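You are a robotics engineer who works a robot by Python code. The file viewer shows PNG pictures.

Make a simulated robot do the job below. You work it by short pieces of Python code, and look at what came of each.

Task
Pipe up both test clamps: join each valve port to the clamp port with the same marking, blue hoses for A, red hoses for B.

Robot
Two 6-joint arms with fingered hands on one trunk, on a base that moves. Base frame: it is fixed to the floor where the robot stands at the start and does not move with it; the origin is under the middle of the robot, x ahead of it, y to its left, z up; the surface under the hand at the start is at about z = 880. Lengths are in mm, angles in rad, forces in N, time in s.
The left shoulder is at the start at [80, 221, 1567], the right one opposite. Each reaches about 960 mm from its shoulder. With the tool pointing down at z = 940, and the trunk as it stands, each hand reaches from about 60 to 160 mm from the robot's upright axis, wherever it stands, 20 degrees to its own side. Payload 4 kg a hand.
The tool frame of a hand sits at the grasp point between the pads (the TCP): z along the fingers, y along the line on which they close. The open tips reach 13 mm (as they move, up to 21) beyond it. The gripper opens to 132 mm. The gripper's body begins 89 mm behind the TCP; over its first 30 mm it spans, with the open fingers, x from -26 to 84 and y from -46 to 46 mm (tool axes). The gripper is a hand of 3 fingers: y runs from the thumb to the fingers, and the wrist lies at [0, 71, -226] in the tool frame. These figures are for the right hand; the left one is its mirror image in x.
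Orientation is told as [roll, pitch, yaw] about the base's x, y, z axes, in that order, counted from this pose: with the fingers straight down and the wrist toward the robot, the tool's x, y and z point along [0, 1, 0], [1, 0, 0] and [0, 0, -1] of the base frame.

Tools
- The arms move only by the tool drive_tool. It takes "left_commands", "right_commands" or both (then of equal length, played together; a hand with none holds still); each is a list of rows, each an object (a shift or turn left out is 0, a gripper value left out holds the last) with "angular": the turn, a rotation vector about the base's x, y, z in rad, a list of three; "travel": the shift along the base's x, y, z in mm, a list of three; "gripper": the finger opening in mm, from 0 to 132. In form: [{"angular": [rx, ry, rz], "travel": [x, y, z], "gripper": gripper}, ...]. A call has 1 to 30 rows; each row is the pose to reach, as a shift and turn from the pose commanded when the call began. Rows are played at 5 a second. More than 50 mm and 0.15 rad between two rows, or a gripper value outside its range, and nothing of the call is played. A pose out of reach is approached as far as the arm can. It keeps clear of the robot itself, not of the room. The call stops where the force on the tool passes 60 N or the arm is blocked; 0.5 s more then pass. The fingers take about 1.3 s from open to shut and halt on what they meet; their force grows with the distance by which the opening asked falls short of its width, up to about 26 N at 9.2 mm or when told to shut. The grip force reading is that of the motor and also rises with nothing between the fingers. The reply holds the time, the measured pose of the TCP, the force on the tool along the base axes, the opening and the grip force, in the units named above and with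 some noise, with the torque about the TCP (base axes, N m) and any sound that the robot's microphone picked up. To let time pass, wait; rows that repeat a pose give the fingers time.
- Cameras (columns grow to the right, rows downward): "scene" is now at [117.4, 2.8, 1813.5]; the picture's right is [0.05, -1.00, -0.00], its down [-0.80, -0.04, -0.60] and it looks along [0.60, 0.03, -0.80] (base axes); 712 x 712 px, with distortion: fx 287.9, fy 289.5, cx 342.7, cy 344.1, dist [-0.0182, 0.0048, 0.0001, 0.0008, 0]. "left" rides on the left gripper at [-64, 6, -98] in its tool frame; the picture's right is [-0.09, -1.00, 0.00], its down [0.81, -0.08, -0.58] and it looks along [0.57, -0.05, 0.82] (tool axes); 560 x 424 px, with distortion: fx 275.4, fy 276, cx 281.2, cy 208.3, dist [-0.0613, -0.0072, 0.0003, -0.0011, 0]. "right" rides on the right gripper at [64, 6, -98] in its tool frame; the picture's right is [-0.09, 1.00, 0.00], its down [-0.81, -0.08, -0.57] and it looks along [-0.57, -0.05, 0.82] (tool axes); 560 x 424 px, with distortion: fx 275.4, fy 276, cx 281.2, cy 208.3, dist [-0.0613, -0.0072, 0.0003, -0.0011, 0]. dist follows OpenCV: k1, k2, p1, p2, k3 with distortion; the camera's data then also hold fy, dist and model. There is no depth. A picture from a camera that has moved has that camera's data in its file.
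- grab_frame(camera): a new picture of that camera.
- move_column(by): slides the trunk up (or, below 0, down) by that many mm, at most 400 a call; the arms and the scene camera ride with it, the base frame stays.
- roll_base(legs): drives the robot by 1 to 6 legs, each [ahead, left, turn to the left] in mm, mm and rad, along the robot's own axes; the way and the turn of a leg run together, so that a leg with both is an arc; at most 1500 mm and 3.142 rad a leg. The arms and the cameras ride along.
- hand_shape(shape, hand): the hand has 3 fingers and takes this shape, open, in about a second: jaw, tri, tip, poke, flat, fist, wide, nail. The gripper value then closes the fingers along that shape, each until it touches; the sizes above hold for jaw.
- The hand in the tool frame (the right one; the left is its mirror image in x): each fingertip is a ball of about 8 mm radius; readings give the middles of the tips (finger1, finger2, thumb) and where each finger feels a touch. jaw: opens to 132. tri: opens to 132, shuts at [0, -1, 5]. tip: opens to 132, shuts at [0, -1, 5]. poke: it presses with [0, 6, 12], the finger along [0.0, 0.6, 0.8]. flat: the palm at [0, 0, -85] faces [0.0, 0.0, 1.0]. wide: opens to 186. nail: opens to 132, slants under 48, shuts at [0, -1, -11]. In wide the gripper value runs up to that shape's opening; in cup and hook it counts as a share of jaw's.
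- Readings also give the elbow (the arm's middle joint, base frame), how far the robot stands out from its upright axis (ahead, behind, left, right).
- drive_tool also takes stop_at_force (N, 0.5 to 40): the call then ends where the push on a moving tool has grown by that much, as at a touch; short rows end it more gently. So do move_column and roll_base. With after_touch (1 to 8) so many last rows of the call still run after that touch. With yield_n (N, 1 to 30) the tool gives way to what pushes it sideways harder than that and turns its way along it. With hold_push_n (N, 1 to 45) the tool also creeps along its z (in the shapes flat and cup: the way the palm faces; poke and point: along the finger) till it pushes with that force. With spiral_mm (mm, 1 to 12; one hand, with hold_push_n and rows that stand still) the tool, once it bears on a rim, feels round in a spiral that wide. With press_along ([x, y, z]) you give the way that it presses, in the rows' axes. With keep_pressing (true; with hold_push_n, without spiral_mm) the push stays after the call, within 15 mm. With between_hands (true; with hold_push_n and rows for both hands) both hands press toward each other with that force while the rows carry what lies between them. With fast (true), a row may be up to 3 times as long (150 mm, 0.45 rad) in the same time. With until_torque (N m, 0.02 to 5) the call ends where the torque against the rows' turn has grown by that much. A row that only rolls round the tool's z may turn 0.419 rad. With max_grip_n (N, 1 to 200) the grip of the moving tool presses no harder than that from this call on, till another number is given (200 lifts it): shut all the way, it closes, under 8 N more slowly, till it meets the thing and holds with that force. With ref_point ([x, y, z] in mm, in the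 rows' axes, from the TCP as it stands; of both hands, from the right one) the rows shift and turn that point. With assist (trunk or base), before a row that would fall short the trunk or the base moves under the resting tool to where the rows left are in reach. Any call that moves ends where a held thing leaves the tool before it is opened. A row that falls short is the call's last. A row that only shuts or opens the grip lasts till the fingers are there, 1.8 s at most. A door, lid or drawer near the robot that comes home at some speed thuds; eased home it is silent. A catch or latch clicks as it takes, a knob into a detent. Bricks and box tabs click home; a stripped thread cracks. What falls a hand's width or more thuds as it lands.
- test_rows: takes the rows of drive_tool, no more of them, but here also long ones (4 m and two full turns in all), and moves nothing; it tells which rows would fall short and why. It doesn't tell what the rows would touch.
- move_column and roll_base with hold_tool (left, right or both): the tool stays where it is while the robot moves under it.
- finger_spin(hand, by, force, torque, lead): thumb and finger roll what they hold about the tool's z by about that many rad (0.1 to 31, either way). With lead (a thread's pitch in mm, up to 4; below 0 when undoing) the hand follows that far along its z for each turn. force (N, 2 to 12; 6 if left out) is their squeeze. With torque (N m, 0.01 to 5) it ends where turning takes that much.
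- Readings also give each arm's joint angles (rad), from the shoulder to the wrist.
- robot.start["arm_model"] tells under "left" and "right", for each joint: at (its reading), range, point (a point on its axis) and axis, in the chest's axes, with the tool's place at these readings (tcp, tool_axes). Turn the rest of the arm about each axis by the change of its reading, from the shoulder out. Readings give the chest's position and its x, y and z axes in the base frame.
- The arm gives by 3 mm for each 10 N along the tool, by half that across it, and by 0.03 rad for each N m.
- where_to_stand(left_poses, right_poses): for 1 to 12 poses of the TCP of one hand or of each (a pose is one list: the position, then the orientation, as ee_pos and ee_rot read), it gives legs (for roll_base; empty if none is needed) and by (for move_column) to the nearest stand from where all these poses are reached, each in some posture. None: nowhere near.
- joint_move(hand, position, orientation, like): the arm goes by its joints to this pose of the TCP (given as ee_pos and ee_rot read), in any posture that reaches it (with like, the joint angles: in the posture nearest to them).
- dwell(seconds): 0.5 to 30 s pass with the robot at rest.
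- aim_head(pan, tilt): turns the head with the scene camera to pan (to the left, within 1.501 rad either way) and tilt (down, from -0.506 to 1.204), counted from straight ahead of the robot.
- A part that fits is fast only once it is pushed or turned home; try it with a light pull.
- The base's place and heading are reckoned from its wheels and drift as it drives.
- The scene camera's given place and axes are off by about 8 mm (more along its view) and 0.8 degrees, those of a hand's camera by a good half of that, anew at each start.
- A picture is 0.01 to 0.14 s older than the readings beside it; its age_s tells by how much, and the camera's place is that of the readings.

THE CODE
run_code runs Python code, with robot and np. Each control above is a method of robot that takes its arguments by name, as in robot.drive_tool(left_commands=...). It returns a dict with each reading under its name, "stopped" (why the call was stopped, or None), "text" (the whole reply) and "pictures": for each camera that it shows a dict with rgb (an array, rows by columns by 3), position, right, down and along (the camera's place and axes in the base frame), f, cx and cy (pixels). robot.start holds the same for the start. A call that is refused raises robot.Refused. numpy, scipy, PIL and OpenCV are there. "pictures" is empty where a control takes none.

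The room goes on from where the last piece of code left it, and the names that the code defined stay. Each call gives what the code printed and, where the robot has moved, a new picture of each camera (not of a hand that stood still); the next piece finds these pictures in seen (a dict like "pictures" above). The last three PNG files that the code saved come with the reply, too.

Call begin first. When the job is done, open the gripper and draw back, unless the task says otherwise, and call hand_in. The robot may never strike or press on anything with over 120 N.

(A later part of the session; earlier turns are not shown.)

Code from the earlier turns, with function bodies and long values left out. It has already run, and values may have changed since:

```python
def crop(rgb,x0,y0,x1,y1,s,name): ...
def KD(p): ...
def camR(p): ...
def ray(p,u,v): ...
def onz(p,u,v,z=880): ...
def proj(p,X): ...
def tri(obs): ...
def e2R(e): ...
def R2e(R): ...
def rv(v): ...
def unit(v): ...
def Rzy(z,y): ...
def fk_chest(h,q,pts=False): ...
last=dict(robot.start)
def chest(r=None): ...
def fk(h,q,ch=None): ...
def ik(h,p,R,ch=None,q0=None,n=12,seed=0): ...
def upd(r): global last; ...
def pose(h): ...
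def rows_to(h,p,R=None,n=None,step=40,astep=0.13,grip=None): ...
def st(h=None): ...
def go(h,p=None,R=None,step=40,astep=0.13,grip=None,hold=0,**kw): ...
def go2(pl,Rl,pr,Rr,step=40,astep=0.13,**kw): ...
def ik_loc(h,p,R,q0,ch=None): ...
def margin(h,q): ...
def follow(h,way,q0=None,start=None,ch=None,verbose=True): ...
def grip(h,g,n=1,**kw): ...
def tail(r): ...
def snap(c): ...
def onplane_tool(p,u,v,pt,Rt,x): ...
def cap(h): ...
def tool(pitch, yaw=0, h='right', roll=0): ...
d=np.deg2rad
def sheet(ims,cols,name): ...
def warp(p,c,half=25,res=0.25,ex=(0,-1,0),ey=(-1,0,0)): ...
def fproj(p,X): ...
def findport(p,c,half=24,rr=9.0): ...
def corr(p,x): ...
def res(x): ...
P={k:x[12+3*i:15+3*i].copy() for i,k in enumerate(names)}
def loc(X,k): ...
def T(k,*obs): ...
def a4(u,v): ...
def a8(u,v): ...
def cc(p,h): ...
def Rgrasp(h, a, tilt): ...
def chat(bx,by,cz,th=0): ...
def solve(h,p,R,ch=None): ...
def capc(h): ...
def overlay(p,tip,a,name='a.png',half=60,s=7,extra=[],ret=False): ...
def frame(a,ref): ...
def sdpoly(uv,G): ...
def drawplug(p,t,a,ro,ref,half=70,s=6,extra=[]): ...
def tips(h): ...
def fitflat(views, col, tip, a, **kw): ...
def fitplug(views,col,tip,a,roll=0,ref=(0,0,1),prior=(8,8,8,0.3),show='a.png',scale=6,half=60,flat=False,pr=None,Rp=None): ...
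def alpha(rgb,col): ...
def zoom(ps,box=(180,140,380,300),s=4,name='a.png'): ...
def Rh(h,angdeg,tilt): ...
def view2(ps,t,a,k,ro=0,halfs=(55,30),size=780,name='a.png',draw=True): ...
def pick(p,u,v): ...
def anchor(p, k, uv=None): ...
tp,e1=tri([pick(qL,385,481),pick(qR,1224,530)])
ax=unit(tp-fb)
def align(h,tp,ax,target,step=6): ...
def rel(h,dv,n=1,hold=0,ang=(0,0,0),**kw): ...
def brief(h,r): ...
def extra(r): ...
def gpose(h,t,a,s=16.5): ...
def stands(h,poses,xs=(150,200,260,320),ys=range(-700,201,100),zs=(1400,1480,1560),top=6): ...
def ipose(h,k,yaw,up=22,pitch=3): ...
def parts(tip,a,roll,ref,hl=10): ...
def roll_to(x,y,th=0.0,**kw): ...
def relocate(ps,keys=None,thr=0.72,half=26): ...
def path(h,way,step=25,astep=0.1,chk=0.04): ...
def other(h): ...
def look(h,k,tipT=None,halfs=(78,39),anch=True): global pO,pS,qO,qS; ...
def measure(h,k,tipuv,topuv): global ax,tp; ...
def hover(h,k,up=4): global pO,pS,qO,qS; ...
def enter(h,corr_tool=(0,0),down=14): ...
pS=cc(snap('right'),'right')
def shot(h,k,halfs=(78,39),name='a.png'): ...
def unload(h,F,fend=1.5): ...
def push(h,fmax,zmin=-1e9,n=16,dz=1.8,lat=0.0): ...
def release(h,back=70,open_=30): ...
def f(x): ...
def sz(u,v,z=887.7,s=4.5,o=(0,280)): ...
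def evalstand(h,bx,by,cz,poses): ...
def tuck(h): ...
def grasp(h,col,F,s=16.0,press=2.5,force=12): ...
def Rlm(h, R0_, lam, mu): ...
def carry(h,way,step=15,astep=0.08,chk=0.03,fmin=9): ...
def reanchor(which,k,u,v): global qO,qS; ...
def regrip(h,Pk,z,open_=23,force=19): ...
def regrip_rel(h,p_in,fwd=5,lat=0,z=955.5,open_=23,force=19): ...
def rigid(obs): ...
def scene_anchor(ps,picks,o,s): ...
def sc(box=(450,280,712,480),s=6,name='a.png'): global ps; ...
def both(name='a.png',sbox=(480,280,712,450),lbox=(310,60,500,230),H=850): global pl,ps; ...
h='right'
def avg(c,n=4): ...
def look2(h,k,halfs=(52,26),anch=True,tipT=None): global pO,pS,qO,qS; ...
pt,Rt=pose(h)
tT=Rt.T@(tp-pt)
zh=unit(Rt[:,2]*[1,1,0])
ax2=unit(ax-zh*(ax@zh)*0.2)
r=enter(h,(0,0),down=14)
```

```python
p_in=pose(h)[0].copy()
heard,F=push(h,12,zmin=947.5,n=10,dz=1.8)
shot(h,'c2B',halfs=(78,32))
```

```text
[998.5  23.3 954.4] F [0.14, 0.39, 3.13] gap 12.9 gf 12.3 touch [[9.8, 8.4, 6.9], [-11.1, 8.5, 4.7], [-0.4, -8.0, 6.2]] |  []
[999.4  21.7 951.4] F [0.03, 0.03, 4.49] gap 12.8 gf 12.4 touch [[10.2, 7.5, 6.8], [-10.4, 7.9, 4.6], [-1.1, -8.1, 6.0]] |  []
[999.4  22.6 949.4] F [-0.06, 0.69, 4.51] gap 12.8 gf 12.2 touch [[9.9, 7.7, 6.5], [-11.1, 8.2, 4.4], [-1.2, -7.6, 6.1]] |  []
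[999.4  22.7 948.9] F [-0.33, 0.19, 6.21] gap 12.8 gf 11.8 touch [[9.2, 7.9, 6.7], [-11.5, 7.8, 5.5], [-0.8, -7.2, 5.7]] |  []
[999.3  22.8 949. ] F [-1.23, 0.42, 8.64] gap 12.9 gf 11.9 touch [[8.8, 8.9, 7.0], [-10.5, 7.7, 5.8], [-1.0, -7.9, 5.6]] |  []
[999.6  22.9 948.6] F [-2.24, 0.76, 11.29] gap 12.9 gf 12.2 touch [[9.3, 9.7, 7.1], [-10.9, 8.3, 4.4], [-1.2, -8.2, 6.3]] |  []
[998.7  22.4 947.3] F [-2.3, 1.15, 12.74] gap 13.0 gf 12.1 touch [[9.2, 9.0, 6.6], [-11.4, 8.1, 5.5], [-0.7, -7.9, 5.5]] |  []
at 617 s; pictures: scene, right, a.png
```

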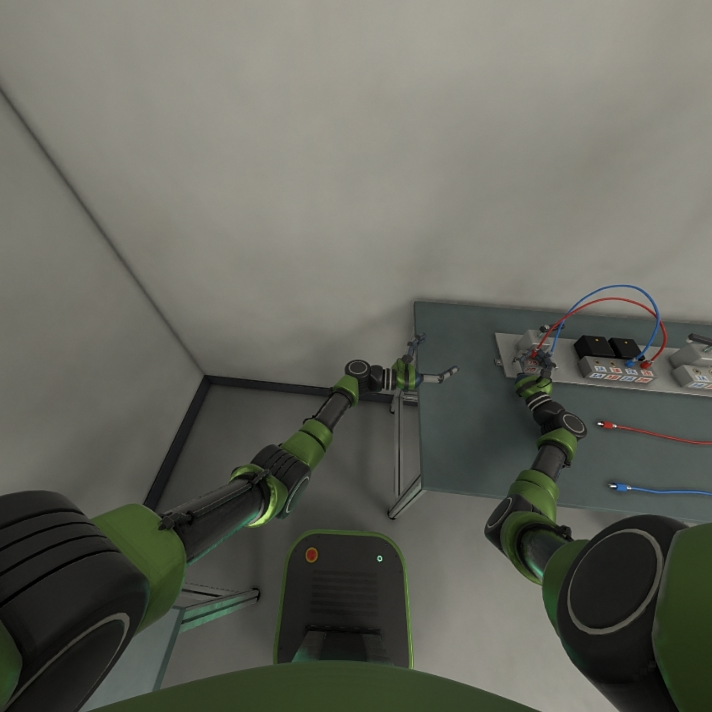

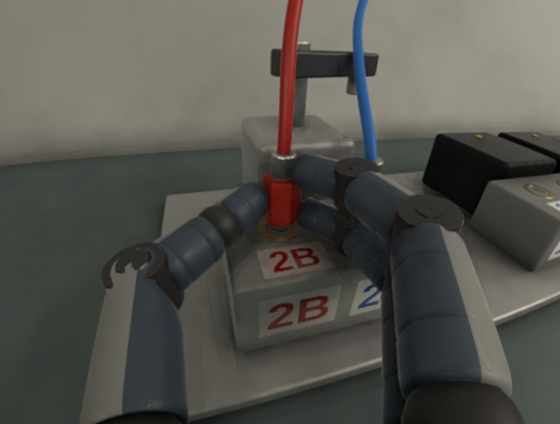

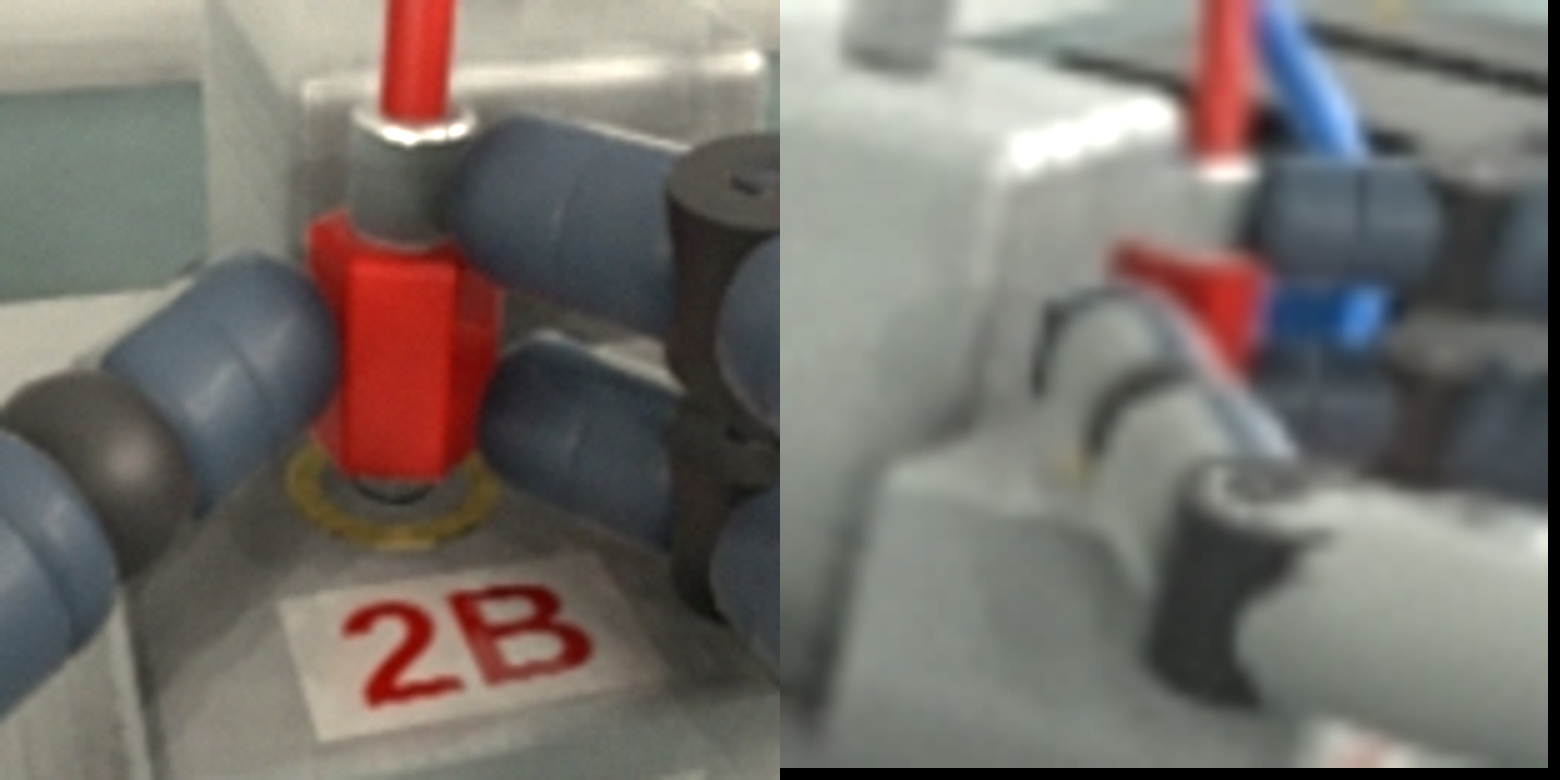

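```python
F=unload(h,F,3)
r=upd(robot.drive_tool(right_commands=[{'gripper':g_} for g_ in (15,20,26)])); brief(h,r)
pt,Rt=pose(h); zh=unit(Rt[:,2]*[1,1,0]); yh=unit(Rt[:,1]*[1,1,0])
Rn=rv(zh*d(-3.5))@tool(d(3),d(-18),h); print(Rn)
tgt=np.array([999.3,22.8,956.5])+zh*5.0+yh*0.5
r=go(h,pt+[0,0,7],Rn,step=4,astep=0.04); r=go(h,tgt,Rn,step=4); brief(h,r); print(tgt)
shot(h,'c2B',halfs=(78,32))
```

```text
[998.6  22.4 947.6] F [-1.61, 0.44, 9.11] gap 12.9 gf 12.4 touch [[8.7, 8.7, 6.3], [-10.8, 8.5, 5.4], [-1.0, -8.5, 7.2]] |  []
[999.3  23.5 948.5] F [-2.1, 0.4, 5.04] gap 12.9 gf 12.3 touch [[8.0, 8.2, 5.5], [-11.2, 7.9, 6.6], [-0.9, -8.7, 6.3]] |  []
[999.2  23.5 948.8] F [-0.33, -0.12, 0.9] gap 13.0 gf 11.5 touch [[9.9, 7.8, 5.4], [-11.1, 7.8, 5.7], [-1.6, -8.1, 6.5]] |  []
[999.5  21.9 949.4] F [-0.7, 0.08, -0.31] gap 27.2 gf 0.1 touch None |  []
[[ 0.069 -0.308  0.949]
 [ 0.042 -0.949 -0.312]
 [ 0.997  0.061 -0.052]]
[1003.7   22.3  957.9] F [0.1, 0.3, 0.3] gap 27.2 gf 0.1 touch None |  []
[1003.901   20.786  956.5  ]
at 623 s; pictures: scene, right, a.png
```

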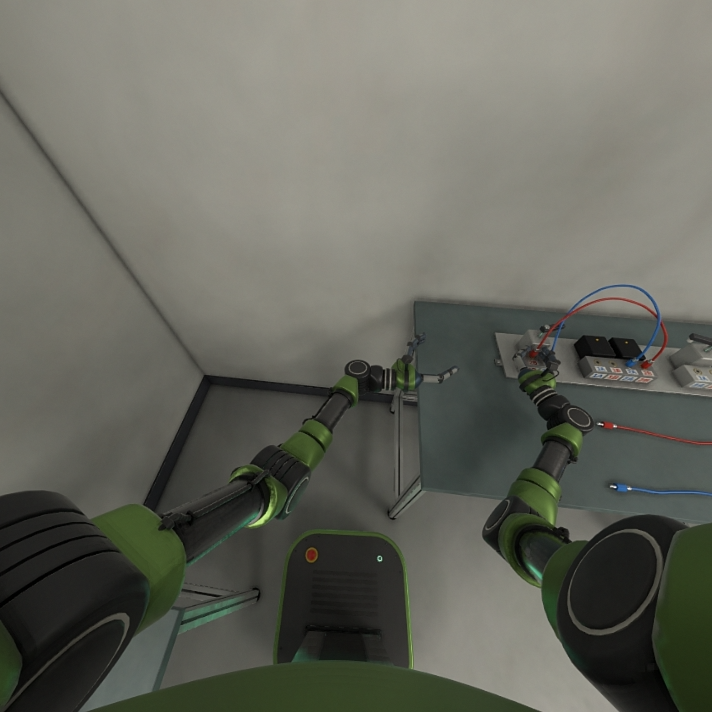

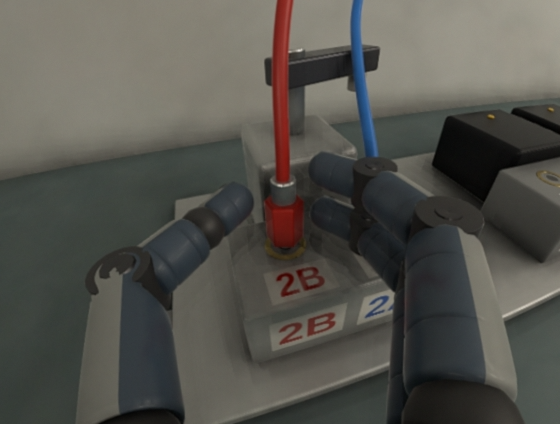

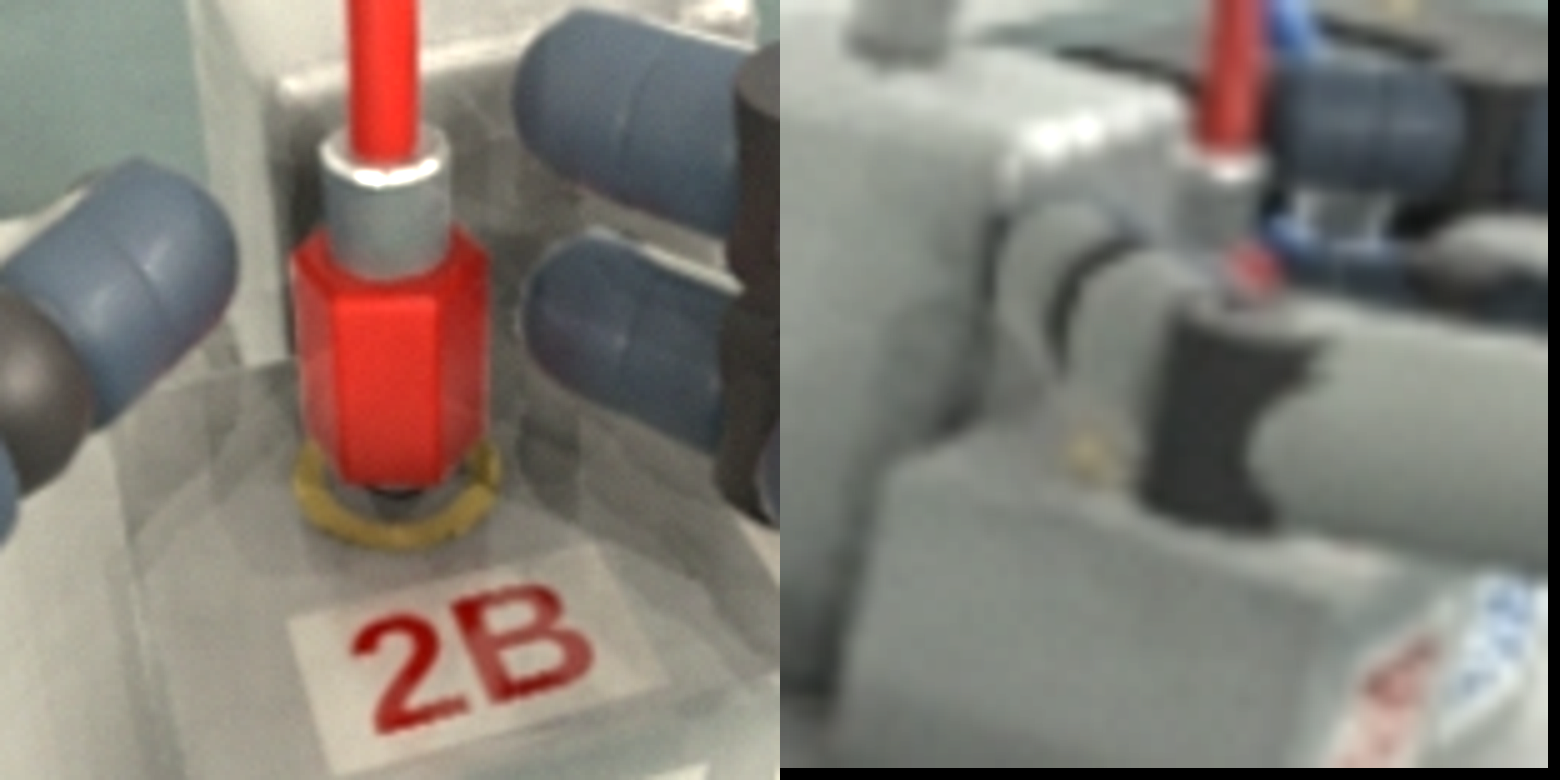

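```python
r=rel(h,yh*1.0+[0,0,-1.0]); brief(h,r)
r=upd(robot.drive_tool(right_commands=[{'gripper':0}]*2,max_grip_n=19)); brief(h,r)
heard,F=push(h,21,zmin=947.5,n=14,dz=1.8)
print(heard,F)
shot(h,'c2B',halfs=(78,32))
```

```text
[1003.5   21.5  954.7] F [0.0, -0.3, -0.1] gap 27.2 gf 0.1 touch None |  []
[1003.8   21.4  954.7] F [-0.03, -0.47, 0.24] gap 13.2 gf 18.3 touch [[11.2, 6.8, 2.2], [-11.1, 7.2, 2.0], [0.6, -9.8, 0.1]] |  []
[1003.6   21.4  954.5] F [1.18, -0.21, 2.58] gap 12.5 gf 19.4 touch [[11.1, 6.3, -0.4], [-10.7, 7.1, 2.1], [-0.9, -7.6, -1.2]] |  []
[1005.    21.   954.6] F [2.83, 0.21, 6.18] gap 12.6 gf 18.7 touch [[10.4, 5.8, -1.4], [-11.0, 7.6, 1.7], [0.2, -8.7, -1.3]] |  []
[1005.5   20.7  954.2] F [2.98, 0.39, 8.07] gap 12.6 gf 18.3 touch [[10.8, 4.9, 0.0], [-11.0, 7.1, 2.3], [-1.3, -7.9, -1.2]] |  []
[1005.4   19.8  954.4] F [3.13, -1.44, 10.5] gap 11.4 gf 19.0 touch [[11.7, 5.2, -0.1], [-10.9, 6.6, 1.5], [-0.9, -7.2, -1.0]] |  []
[1005.1   20.1  952.1] F [4.93, -1.31, 12.31] gap 10.8 gf 19.1 touch [[11.4, 3.9, -0.6], [-10.5, 6.0, 2.5], [-0.2, -6.7, -0.9]] |  []
[1006.9   20.8  951.7] F [6.25, -1.59, 12.89] gap 10.8 gf 18.3 touch [[10.9, 4.2, -0.9], [-11.0, 5.8, 1.3], [-1.2, -7.2, -1.1]] |  []
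[1007.5   20.2  951.2] F [6.78, -1.18, 14.85] gap 11.0 gf 18.9 touch [[10.9, 4.4, -1.8], [-10.7, 4.8, 0.9], [-1.3, -6.2, -1.0]] |  []
[1008.    19.9  951.7] F [6.95, -2.18, 16.23] gap 10.0 gf 19.4 touch [[9.6, 3.7, -1.1], [-11.4, 4.9, 0.6], [-0.8, -5.6, -1.7]] |  []
[1008.3   19.2  949.4] F [7.49, -2.12, 16.62] gap 9.9 gf 18.7 touch [[9.2, 5.6, 1.0], [-11.2, 6.4, 1.9], [-0.7, -6.2, -1.6]] |  []
[1008.6   19.2  948.9] F [8.0, -0.81, 18.82] gap 10.0 gf 18.6 touch [[8.9, 4.8, -0.3], [-10.9, 6.6, 0.9], [-1.2, -5.9, -1.1]] |  []
[1009.6   19.7  947.3] F [8.23, -0.99, 20.77] gap 9.9 gf 18.9 touch [[7.3, 5.6, -0.4], [-12.9, 6.9, 1.8], [-0.9, -6.6, -1.2]] |  []
False [ 8.23 -0.99 20.77]
at 633 s; pictures: scene, right, a.png
```

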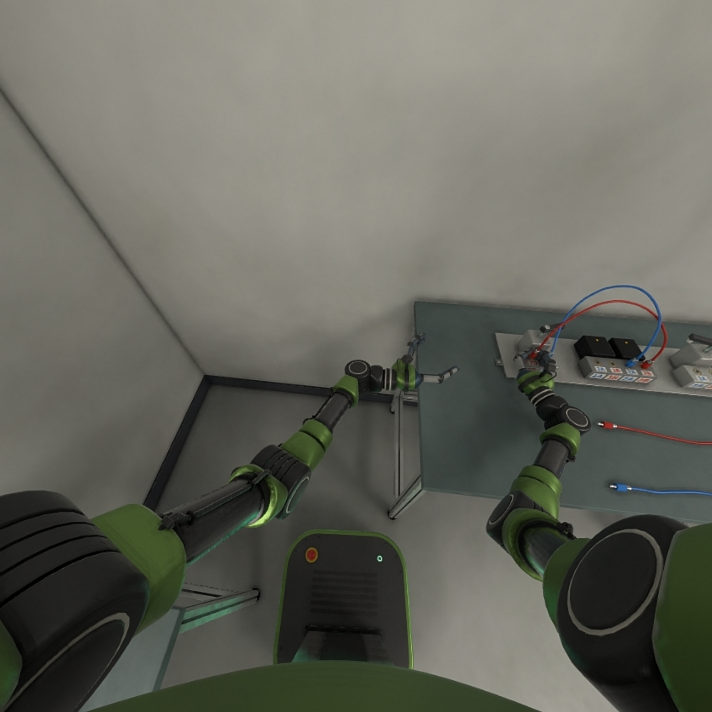

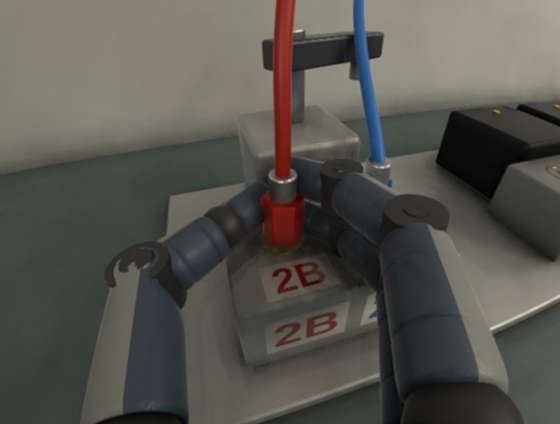

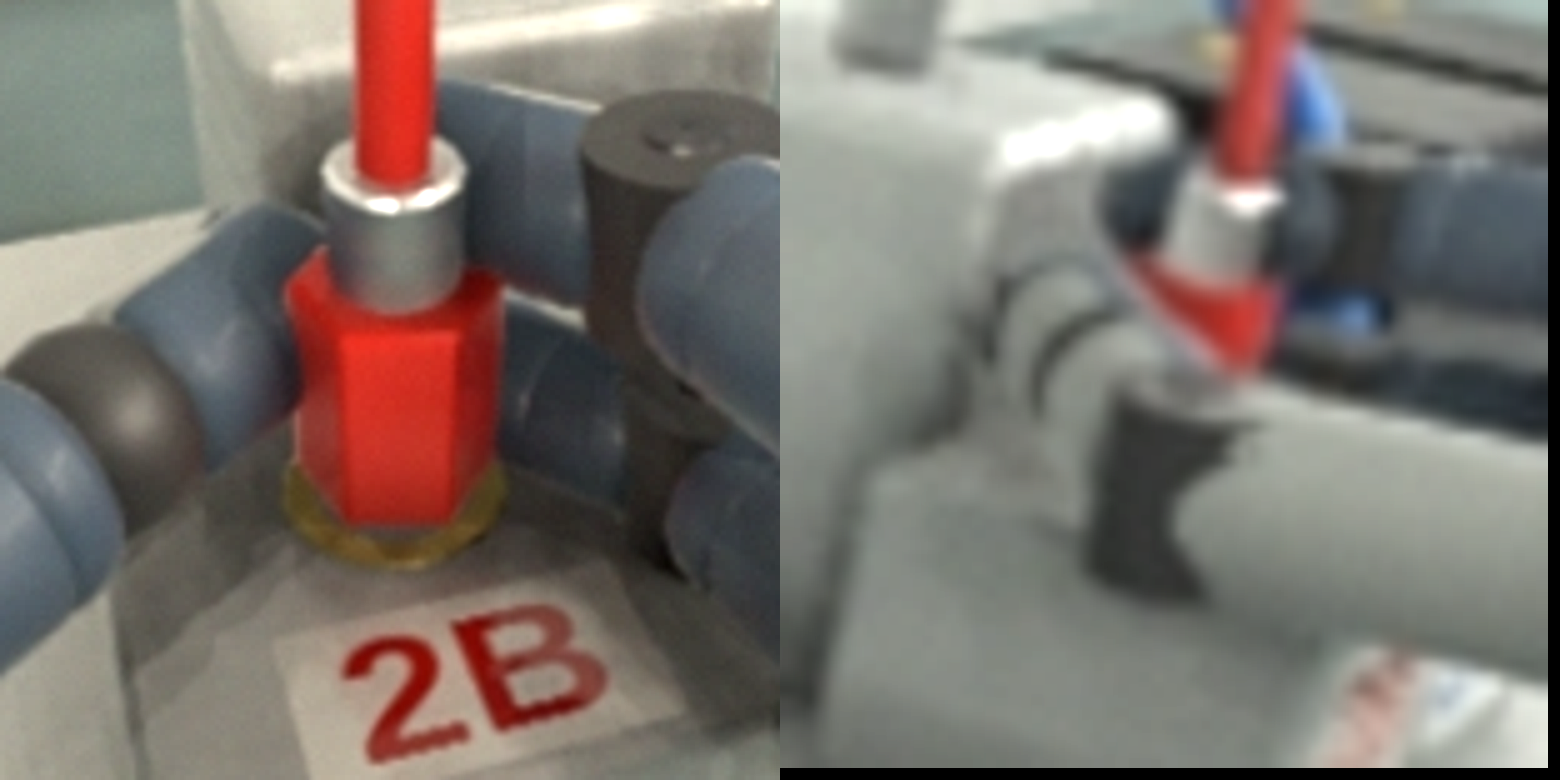

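```python
F=unload(h,F,4)
r=upd(robot.drive_tool(right_commands=[{'gripper':g_} for g_ in (13,19,26)])); brief(h,r)
tgt=np.array([999.3,22.8,955.5])+zh*3.0+yh*0.8
r=go(h,pose(h)[0]*[1,1,0]+[0,0,955.5],Rn,step=4); r=go(h,tgt,Rn,step=3); brief(h,r); print(tgt)
shot(h,'c2B',halfs=(78,32))
```

```text
[1009.4   19.8  947.5] F [9.77, -1.25, 16.7] gap 9.9 gf 19.3 touch [[8.4, 5.7, 0.3], [-13.1, 6.8, 1.9], [-1.0, -6.8, -1.0]] |  []
[1009.3   19.9  947.7] F [11.27, -1.91, 12.07] gap 10.1 gf 19.3 touch [[8.4, 5.2, 0.3], [-12.8, 7.2, 1.7], [-1.4, -5.7, -1.9]] |  []
[1008.5   20.5  947.7] F [9.94, -1.33, 7.66] gap 10.1 gf 19.1 touch [[8.7, 5.3, 0.4], [-12.7, 6.3, 2.8], [-1.0, -5.3, -1.5]] |  []
[1008.4   20.5  948. ] F [9.62, -1.21, 2.55] gap 10.1 gf 18.6 touch [[9.3, 5.1, -0.5], [-12.7, 6.7, 2.3], [-0.7, -5.8, -1.7]] |  []
[1008.9   20.3  948.7] F [0.54, 0.04, -0.21] gap 24.9 gf 0.1 touch None |  []
[1002.4   21.7  954.5] F [0.3, 0.4, 1.3] gap 25.1 gf 0.1 touch None |  []
[1001.904   21.117  955.5  ]
at 640 s; pictures: scene, right, a.png
```

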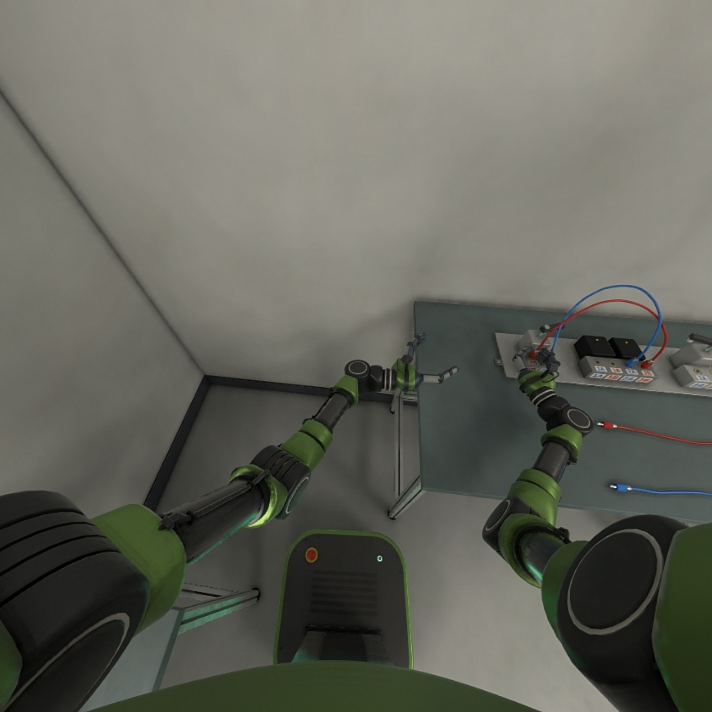

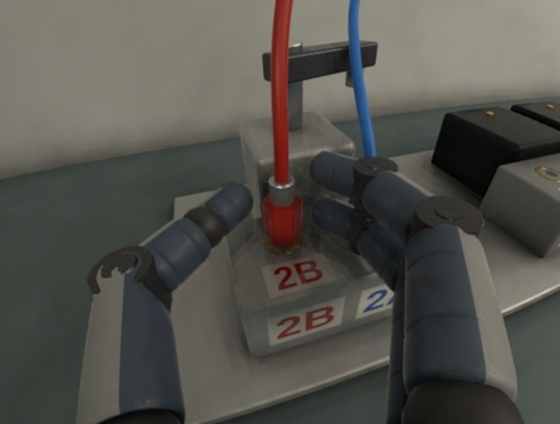

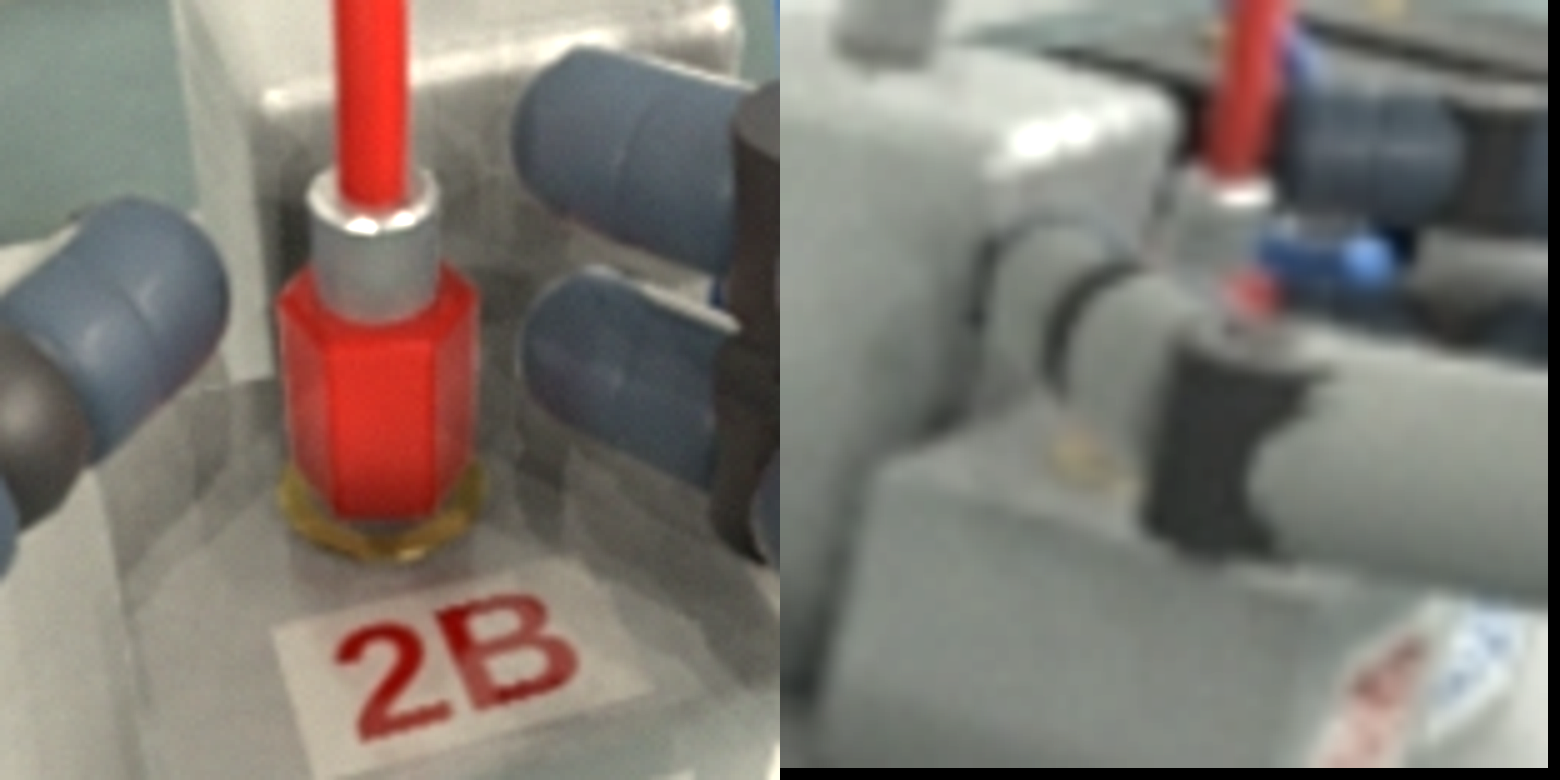

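```python
r=rel(h,-zh*2.0+[0,0,0.5]); brief(h,r)
r=upd(robot.drive_tool(right_commands=[{'gripper':0}]*2,max_grip_n=19)); brief(h,r)
def push2(h,fmax,zmin,n=14,dz=1.8,flat=3.5):
    heard=False
    for i in range(n):
        r=rel(h,[0,0,-dz],hold=2); brief(h,r); F=np.array(r.get(h+'_mean force',last[h+'_contact_force']))
        if r.get('heard'): heard=r['heard']; break
        if F[2]>fmax or r['stopped'] or pose(h)[0][2]<zmin or np.linalg.norm(F[:2])>flat: break
    return heard,F
heard,F=push2(h,21,947.5)
print(heard,F)
shot(h,'c2B',halfs=(78,32))
```

```text
[999.1  22.6 955.9] F [1.0, 0.5, -0.3] gap 25.1 gf 0.1 touch None |  []
[1000.2   23.3  954.6] F [0.41, -0.18, 0.28] gap 11.0 gf 18.9 touch [[9.2, 6.6, 3.7], [-10.9, 9.9, 5.2], [-0.1, -8.1, 3.7]] |  []
[1000.3   23.3  954.4] F [1.45, 0.96, 2.01] gap 11.0 gf 19.3 touch [[9.7, 7.5, 3.8], [-11.1, 9.6, 4.0], [0.0, -8.4, 2.6]] |  []
[1000.2   22.9  954.2] F [1.15, 1.77, 5.65] gap 11.1 gf 19.2 touch [[10.7, 7.0, 3.2], [-11.6, 9.5, 4.1], [0.3, -7.3, 2.3]] |  []
[1001.7   22.5  955.1] F [2.0, 1.35, 8.05] gap 11.2 gf 18.7 touch [[9.5, 7.3, 3.9], [-11.6, 8.4, 4.2], [-0.4, -7.9, 2.8]] |  []
[1000.1   21.8  953.4] F [1.37, 1.17, 11.31] gap 11.2 gf 19.3 touch [[9.7, 6.6, 4.1], [-10.3, 8.9, 5.1], [0.0, -7.8, 3.2]] |  []
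[999.9  22.4 951.7] F [1.56, 1.17, 10.59] gap 11.2 gf 19.2 touch [[9.6, 6.3, 4.7], [-11.6, 9.0, 4.1], [-0.3, -8.0, 2.1]] |  [('heard', 'snap')]
snap [ 1.56  1.17 10.59]
at 646 s; pictures: scene, right, a.png
```

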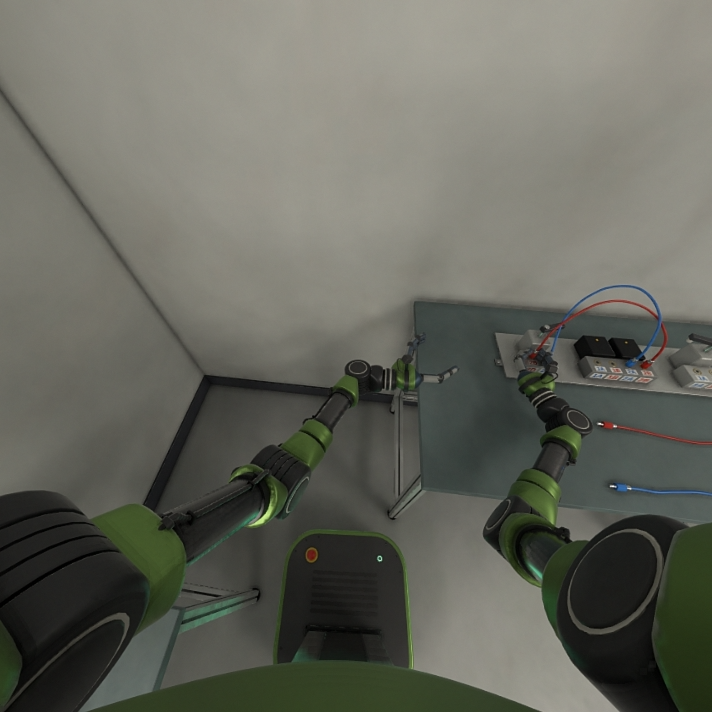

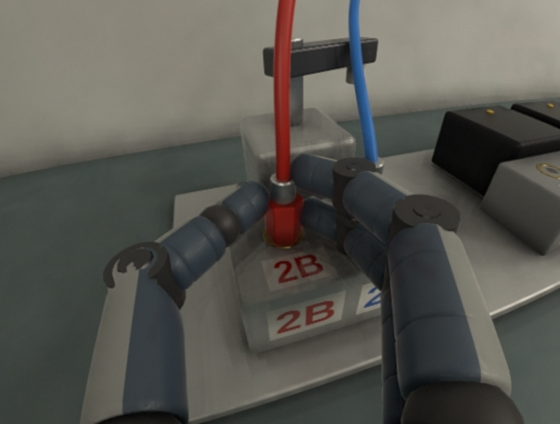

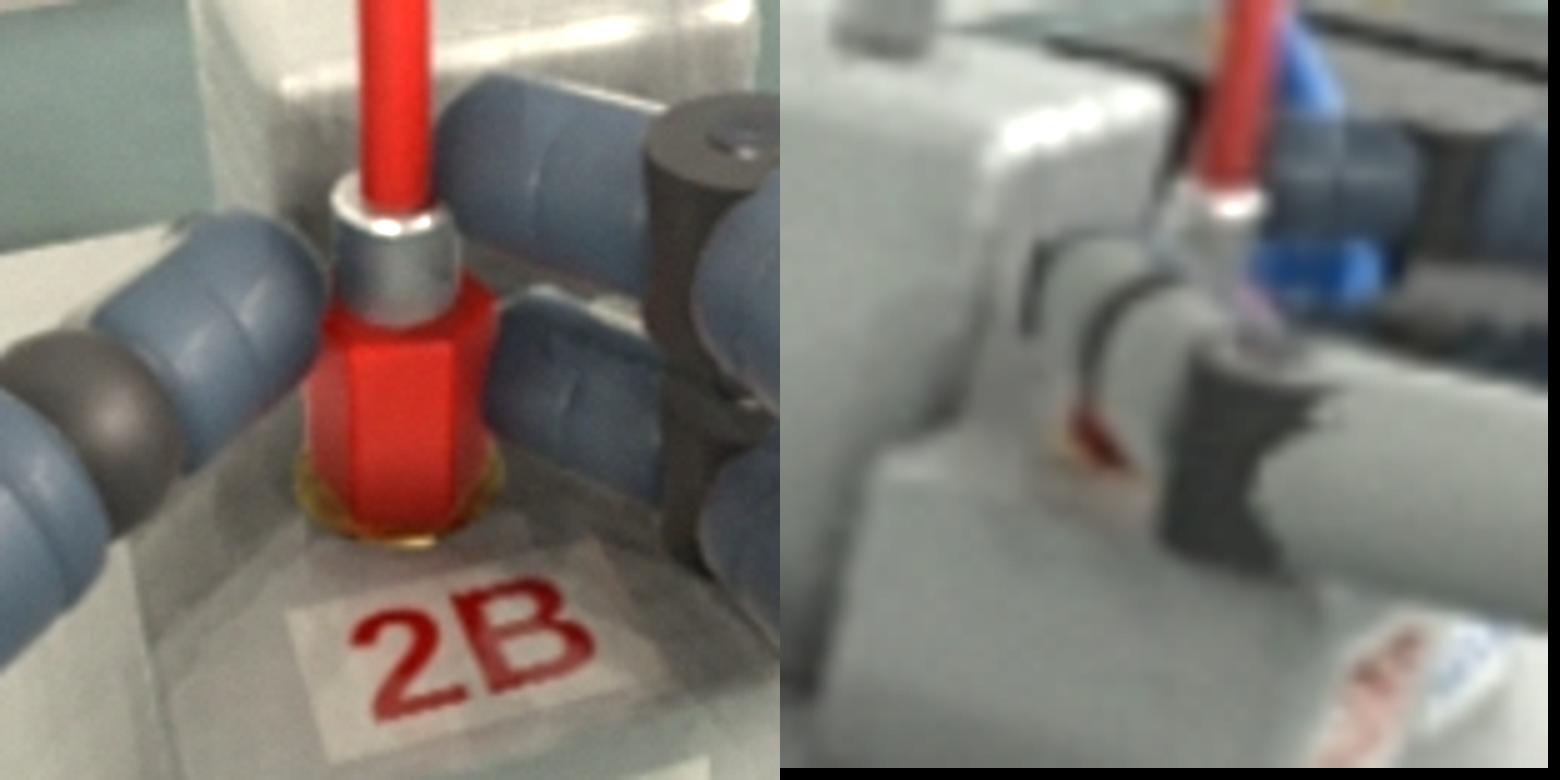

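```python
heard,F=push2(h,16,947.5,n=3,dz=1.6)
F=unload(h,F,3)
release(h,55,open_=28)
shot(h,'c2B',halfs=(78,39))
```

```text
[1000.    22.5  951.4] F [1.46, 1.24, 12.13] gap 11.2 gf 19.3 touch [[11.3, 7.4, 3.5], [-11.1, 9.9, 3.7], [0.2, -7.4, 3.7]] |  []
[1000.2   22.6  951.2] F [0.99, 1.53, 14.25] gap 11.2 gf 19.0 touch [[10.8, 6.5, 3.0], [-10.7, 8.7, 4.4], [0.5, -8.0, 3.0]] |  []
[1001.7   22.4  951. ] F [1.04, 1.84, 16.61] gap 11.3 gf 19.0 touch [[11.2, 7.0, 2.9], [-10.6, 8.6, 4.1], [0.1, -8.1, 2.6]] |  []
[1001.8   22.4  951.1] F [1.31, 1.9, 14.34] gap 11.3 gf 19.6 touch [[11.0, 7.1, 2.6], [-11.4, 8.4, 4.0], [0.4, -8.3, 3.3]] |  []
[1001.8   22.4  951.4] F [1.35, 1.87, 9.47] gap 11.3 gf 19.0 touch [[10.0, 7.1, 4.2], [-11.3, 8.8, 3.9], [0.2, -8.3, 3.0]] |  []
[1001.8   23.2  952.1] F [1.42, 1.33, 4.4] gap 11.3 gf 19.0 touch [[9.7, 7.4, 3.3], [-10.8, 8.9, 3.6], [0.2, -8.6, 3.1]] |  []
[1001.7   23.2  952.2] F [2.42, 1.26, 1.7] gap 11.2 gf 19.4 touch [[10.8, 7.9, 3.9], [-10.7, 8.8, 4.2], [-0.1, -8.6, 2.5]] |  []
[1000.    22.5  952.7] F [0.98, 0.15, 0.58] gap 28.4 gf 0.0 touch None |  []
[948.   38.5 957.9] F [0.6, 0.2, 0.4] gap 28.8 gf 0.0 touch None |  []
at 654 s; pictures: scene, right, a.png
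```

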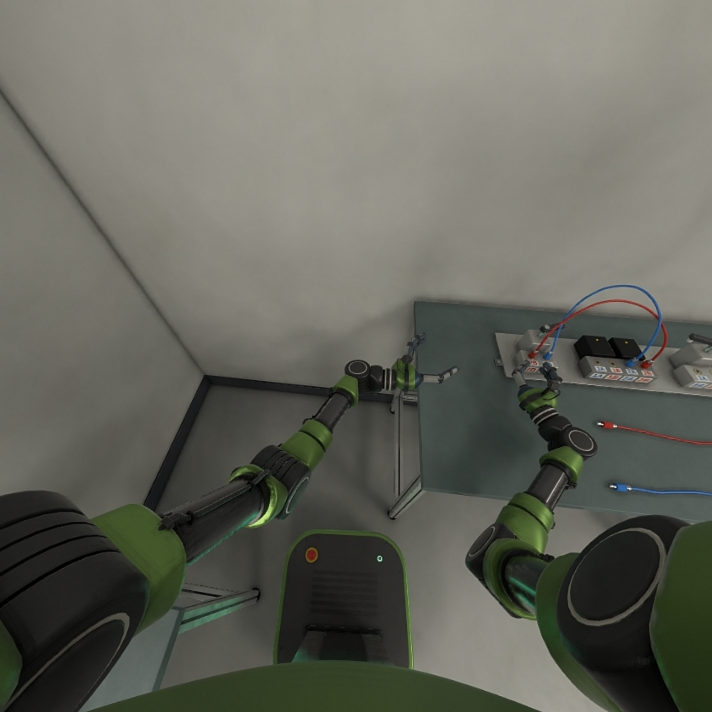

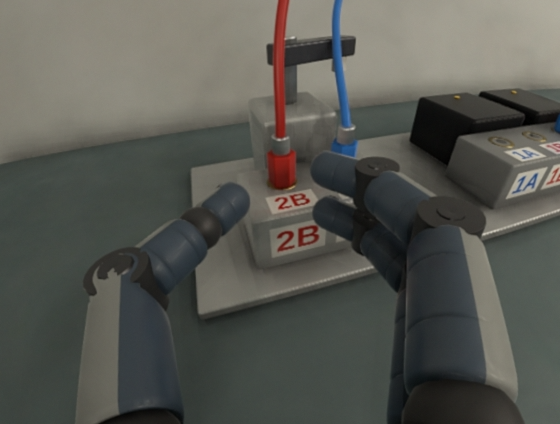

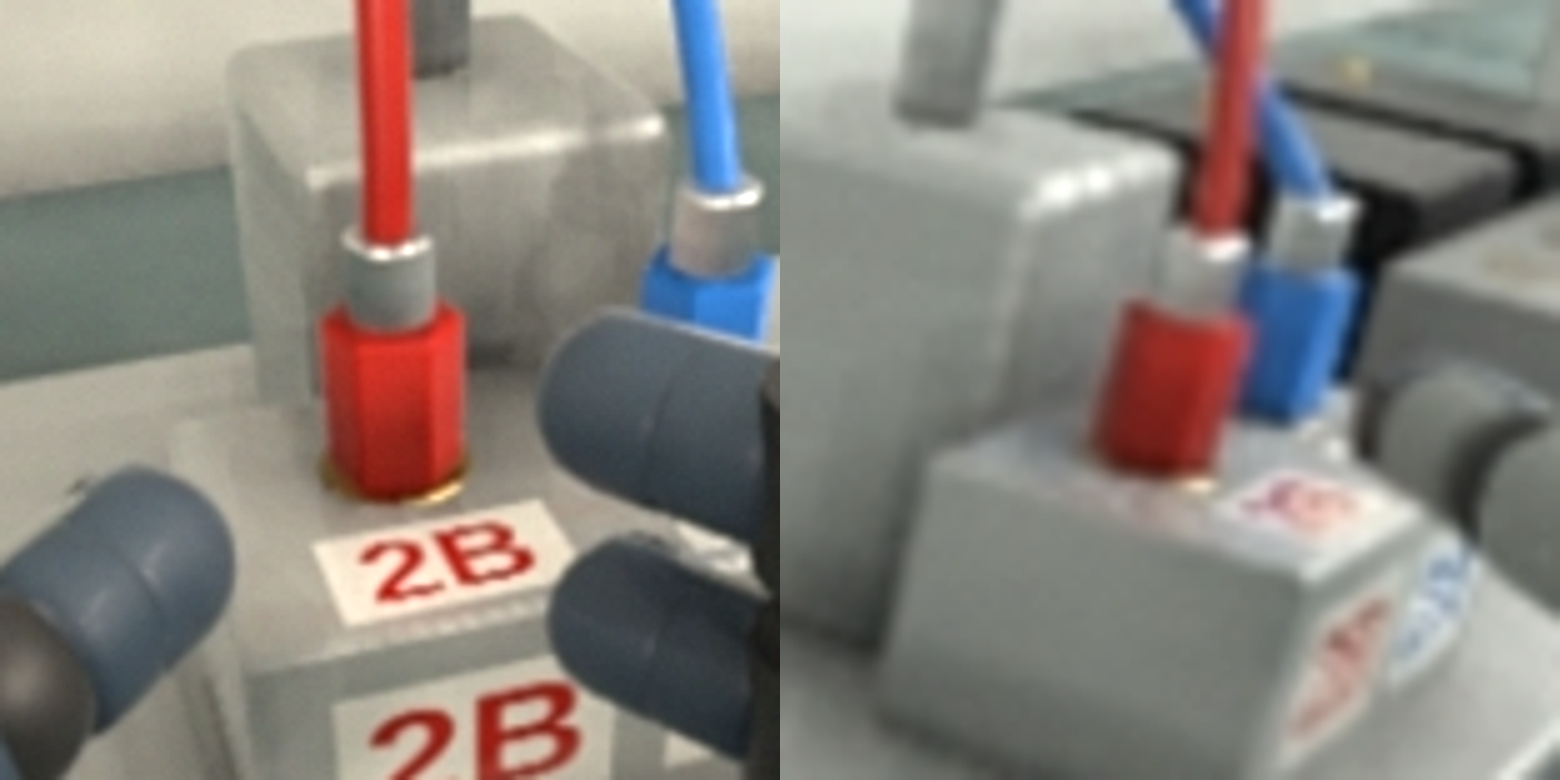

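```python
r=path('right',[([890,80,1040],tool(d(20),d(-15),'right'))],step=35)
r=tuck('right')
r=grip('left',30)
r=path('left',[([900,560,1050],tool(d(10),d(-30),'left'))],step=35,astep=0.12)
r=tuck('left')
r=roll_to(265,552,0.0); print(last['robot x, y, heading'])
r=roll_to(270,170,0.0); print(last['robot x, y, heading'], r['stopped'])
ps=snap('scene'); crop(ps['rgb'],300,240,712,560,4,'a.png')
```

```text
right [ 890.   80. 1040.] q [ 0.848 -0.005  0.     1.954  1.213 -1.413  0.675] margin 0.59 err 0.0 maxstep 0.26
[ 889.4   80.8 1038.6] F [-0.5, -0.1, -0.7] gap 28.8 gf 0.1 touch None |  []
right [ 865.5  381.8 1070. ] q [ 0.217 -0.193  0.     2.347  0.977 -1.429  1.079] margin 0.22 err 0.0 maxstep 0.12
[ 865.8  382.7 1071.2] F [-0.2, -0.5, 0.0] gap 28.8 gf 0.1 touch None |  []
  >> None | left_mean force: [0.13, 0.11, 0.11] | right_mean force: [-0.08, -0.01, 0.0]
left [ 900.  560. 1050.] q [-0.163 -0.084  0.     1.948  1.286 -1.166  0.498] margin 0.62 err 0.0 maxstep 0.26
[ 899.5  559.9 1049.6] F [0.2, -0.1, -0.2] gap 30.8 gf 0.1 touch None |  []
left [ 865.5  721.8 1070. ] q [ 0.12  -0.163  0.     2.315  0.956 -1.405  1.095] margin 0.25 err 0.0 maxstep 0.16
[ 865.   722.2 1070.7] F [0.5, 0.0, 0.3] gap 30.8 gf 0.0 touch None |  []
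base [265.3, 550.4, -0.002]
[265.3, 550.4, -0.002]
base [269.8, 176.1, 0.002]
[269.8, 176.1, 0.002] None
at 669 s; pictures: scene, right, left, a.png
```

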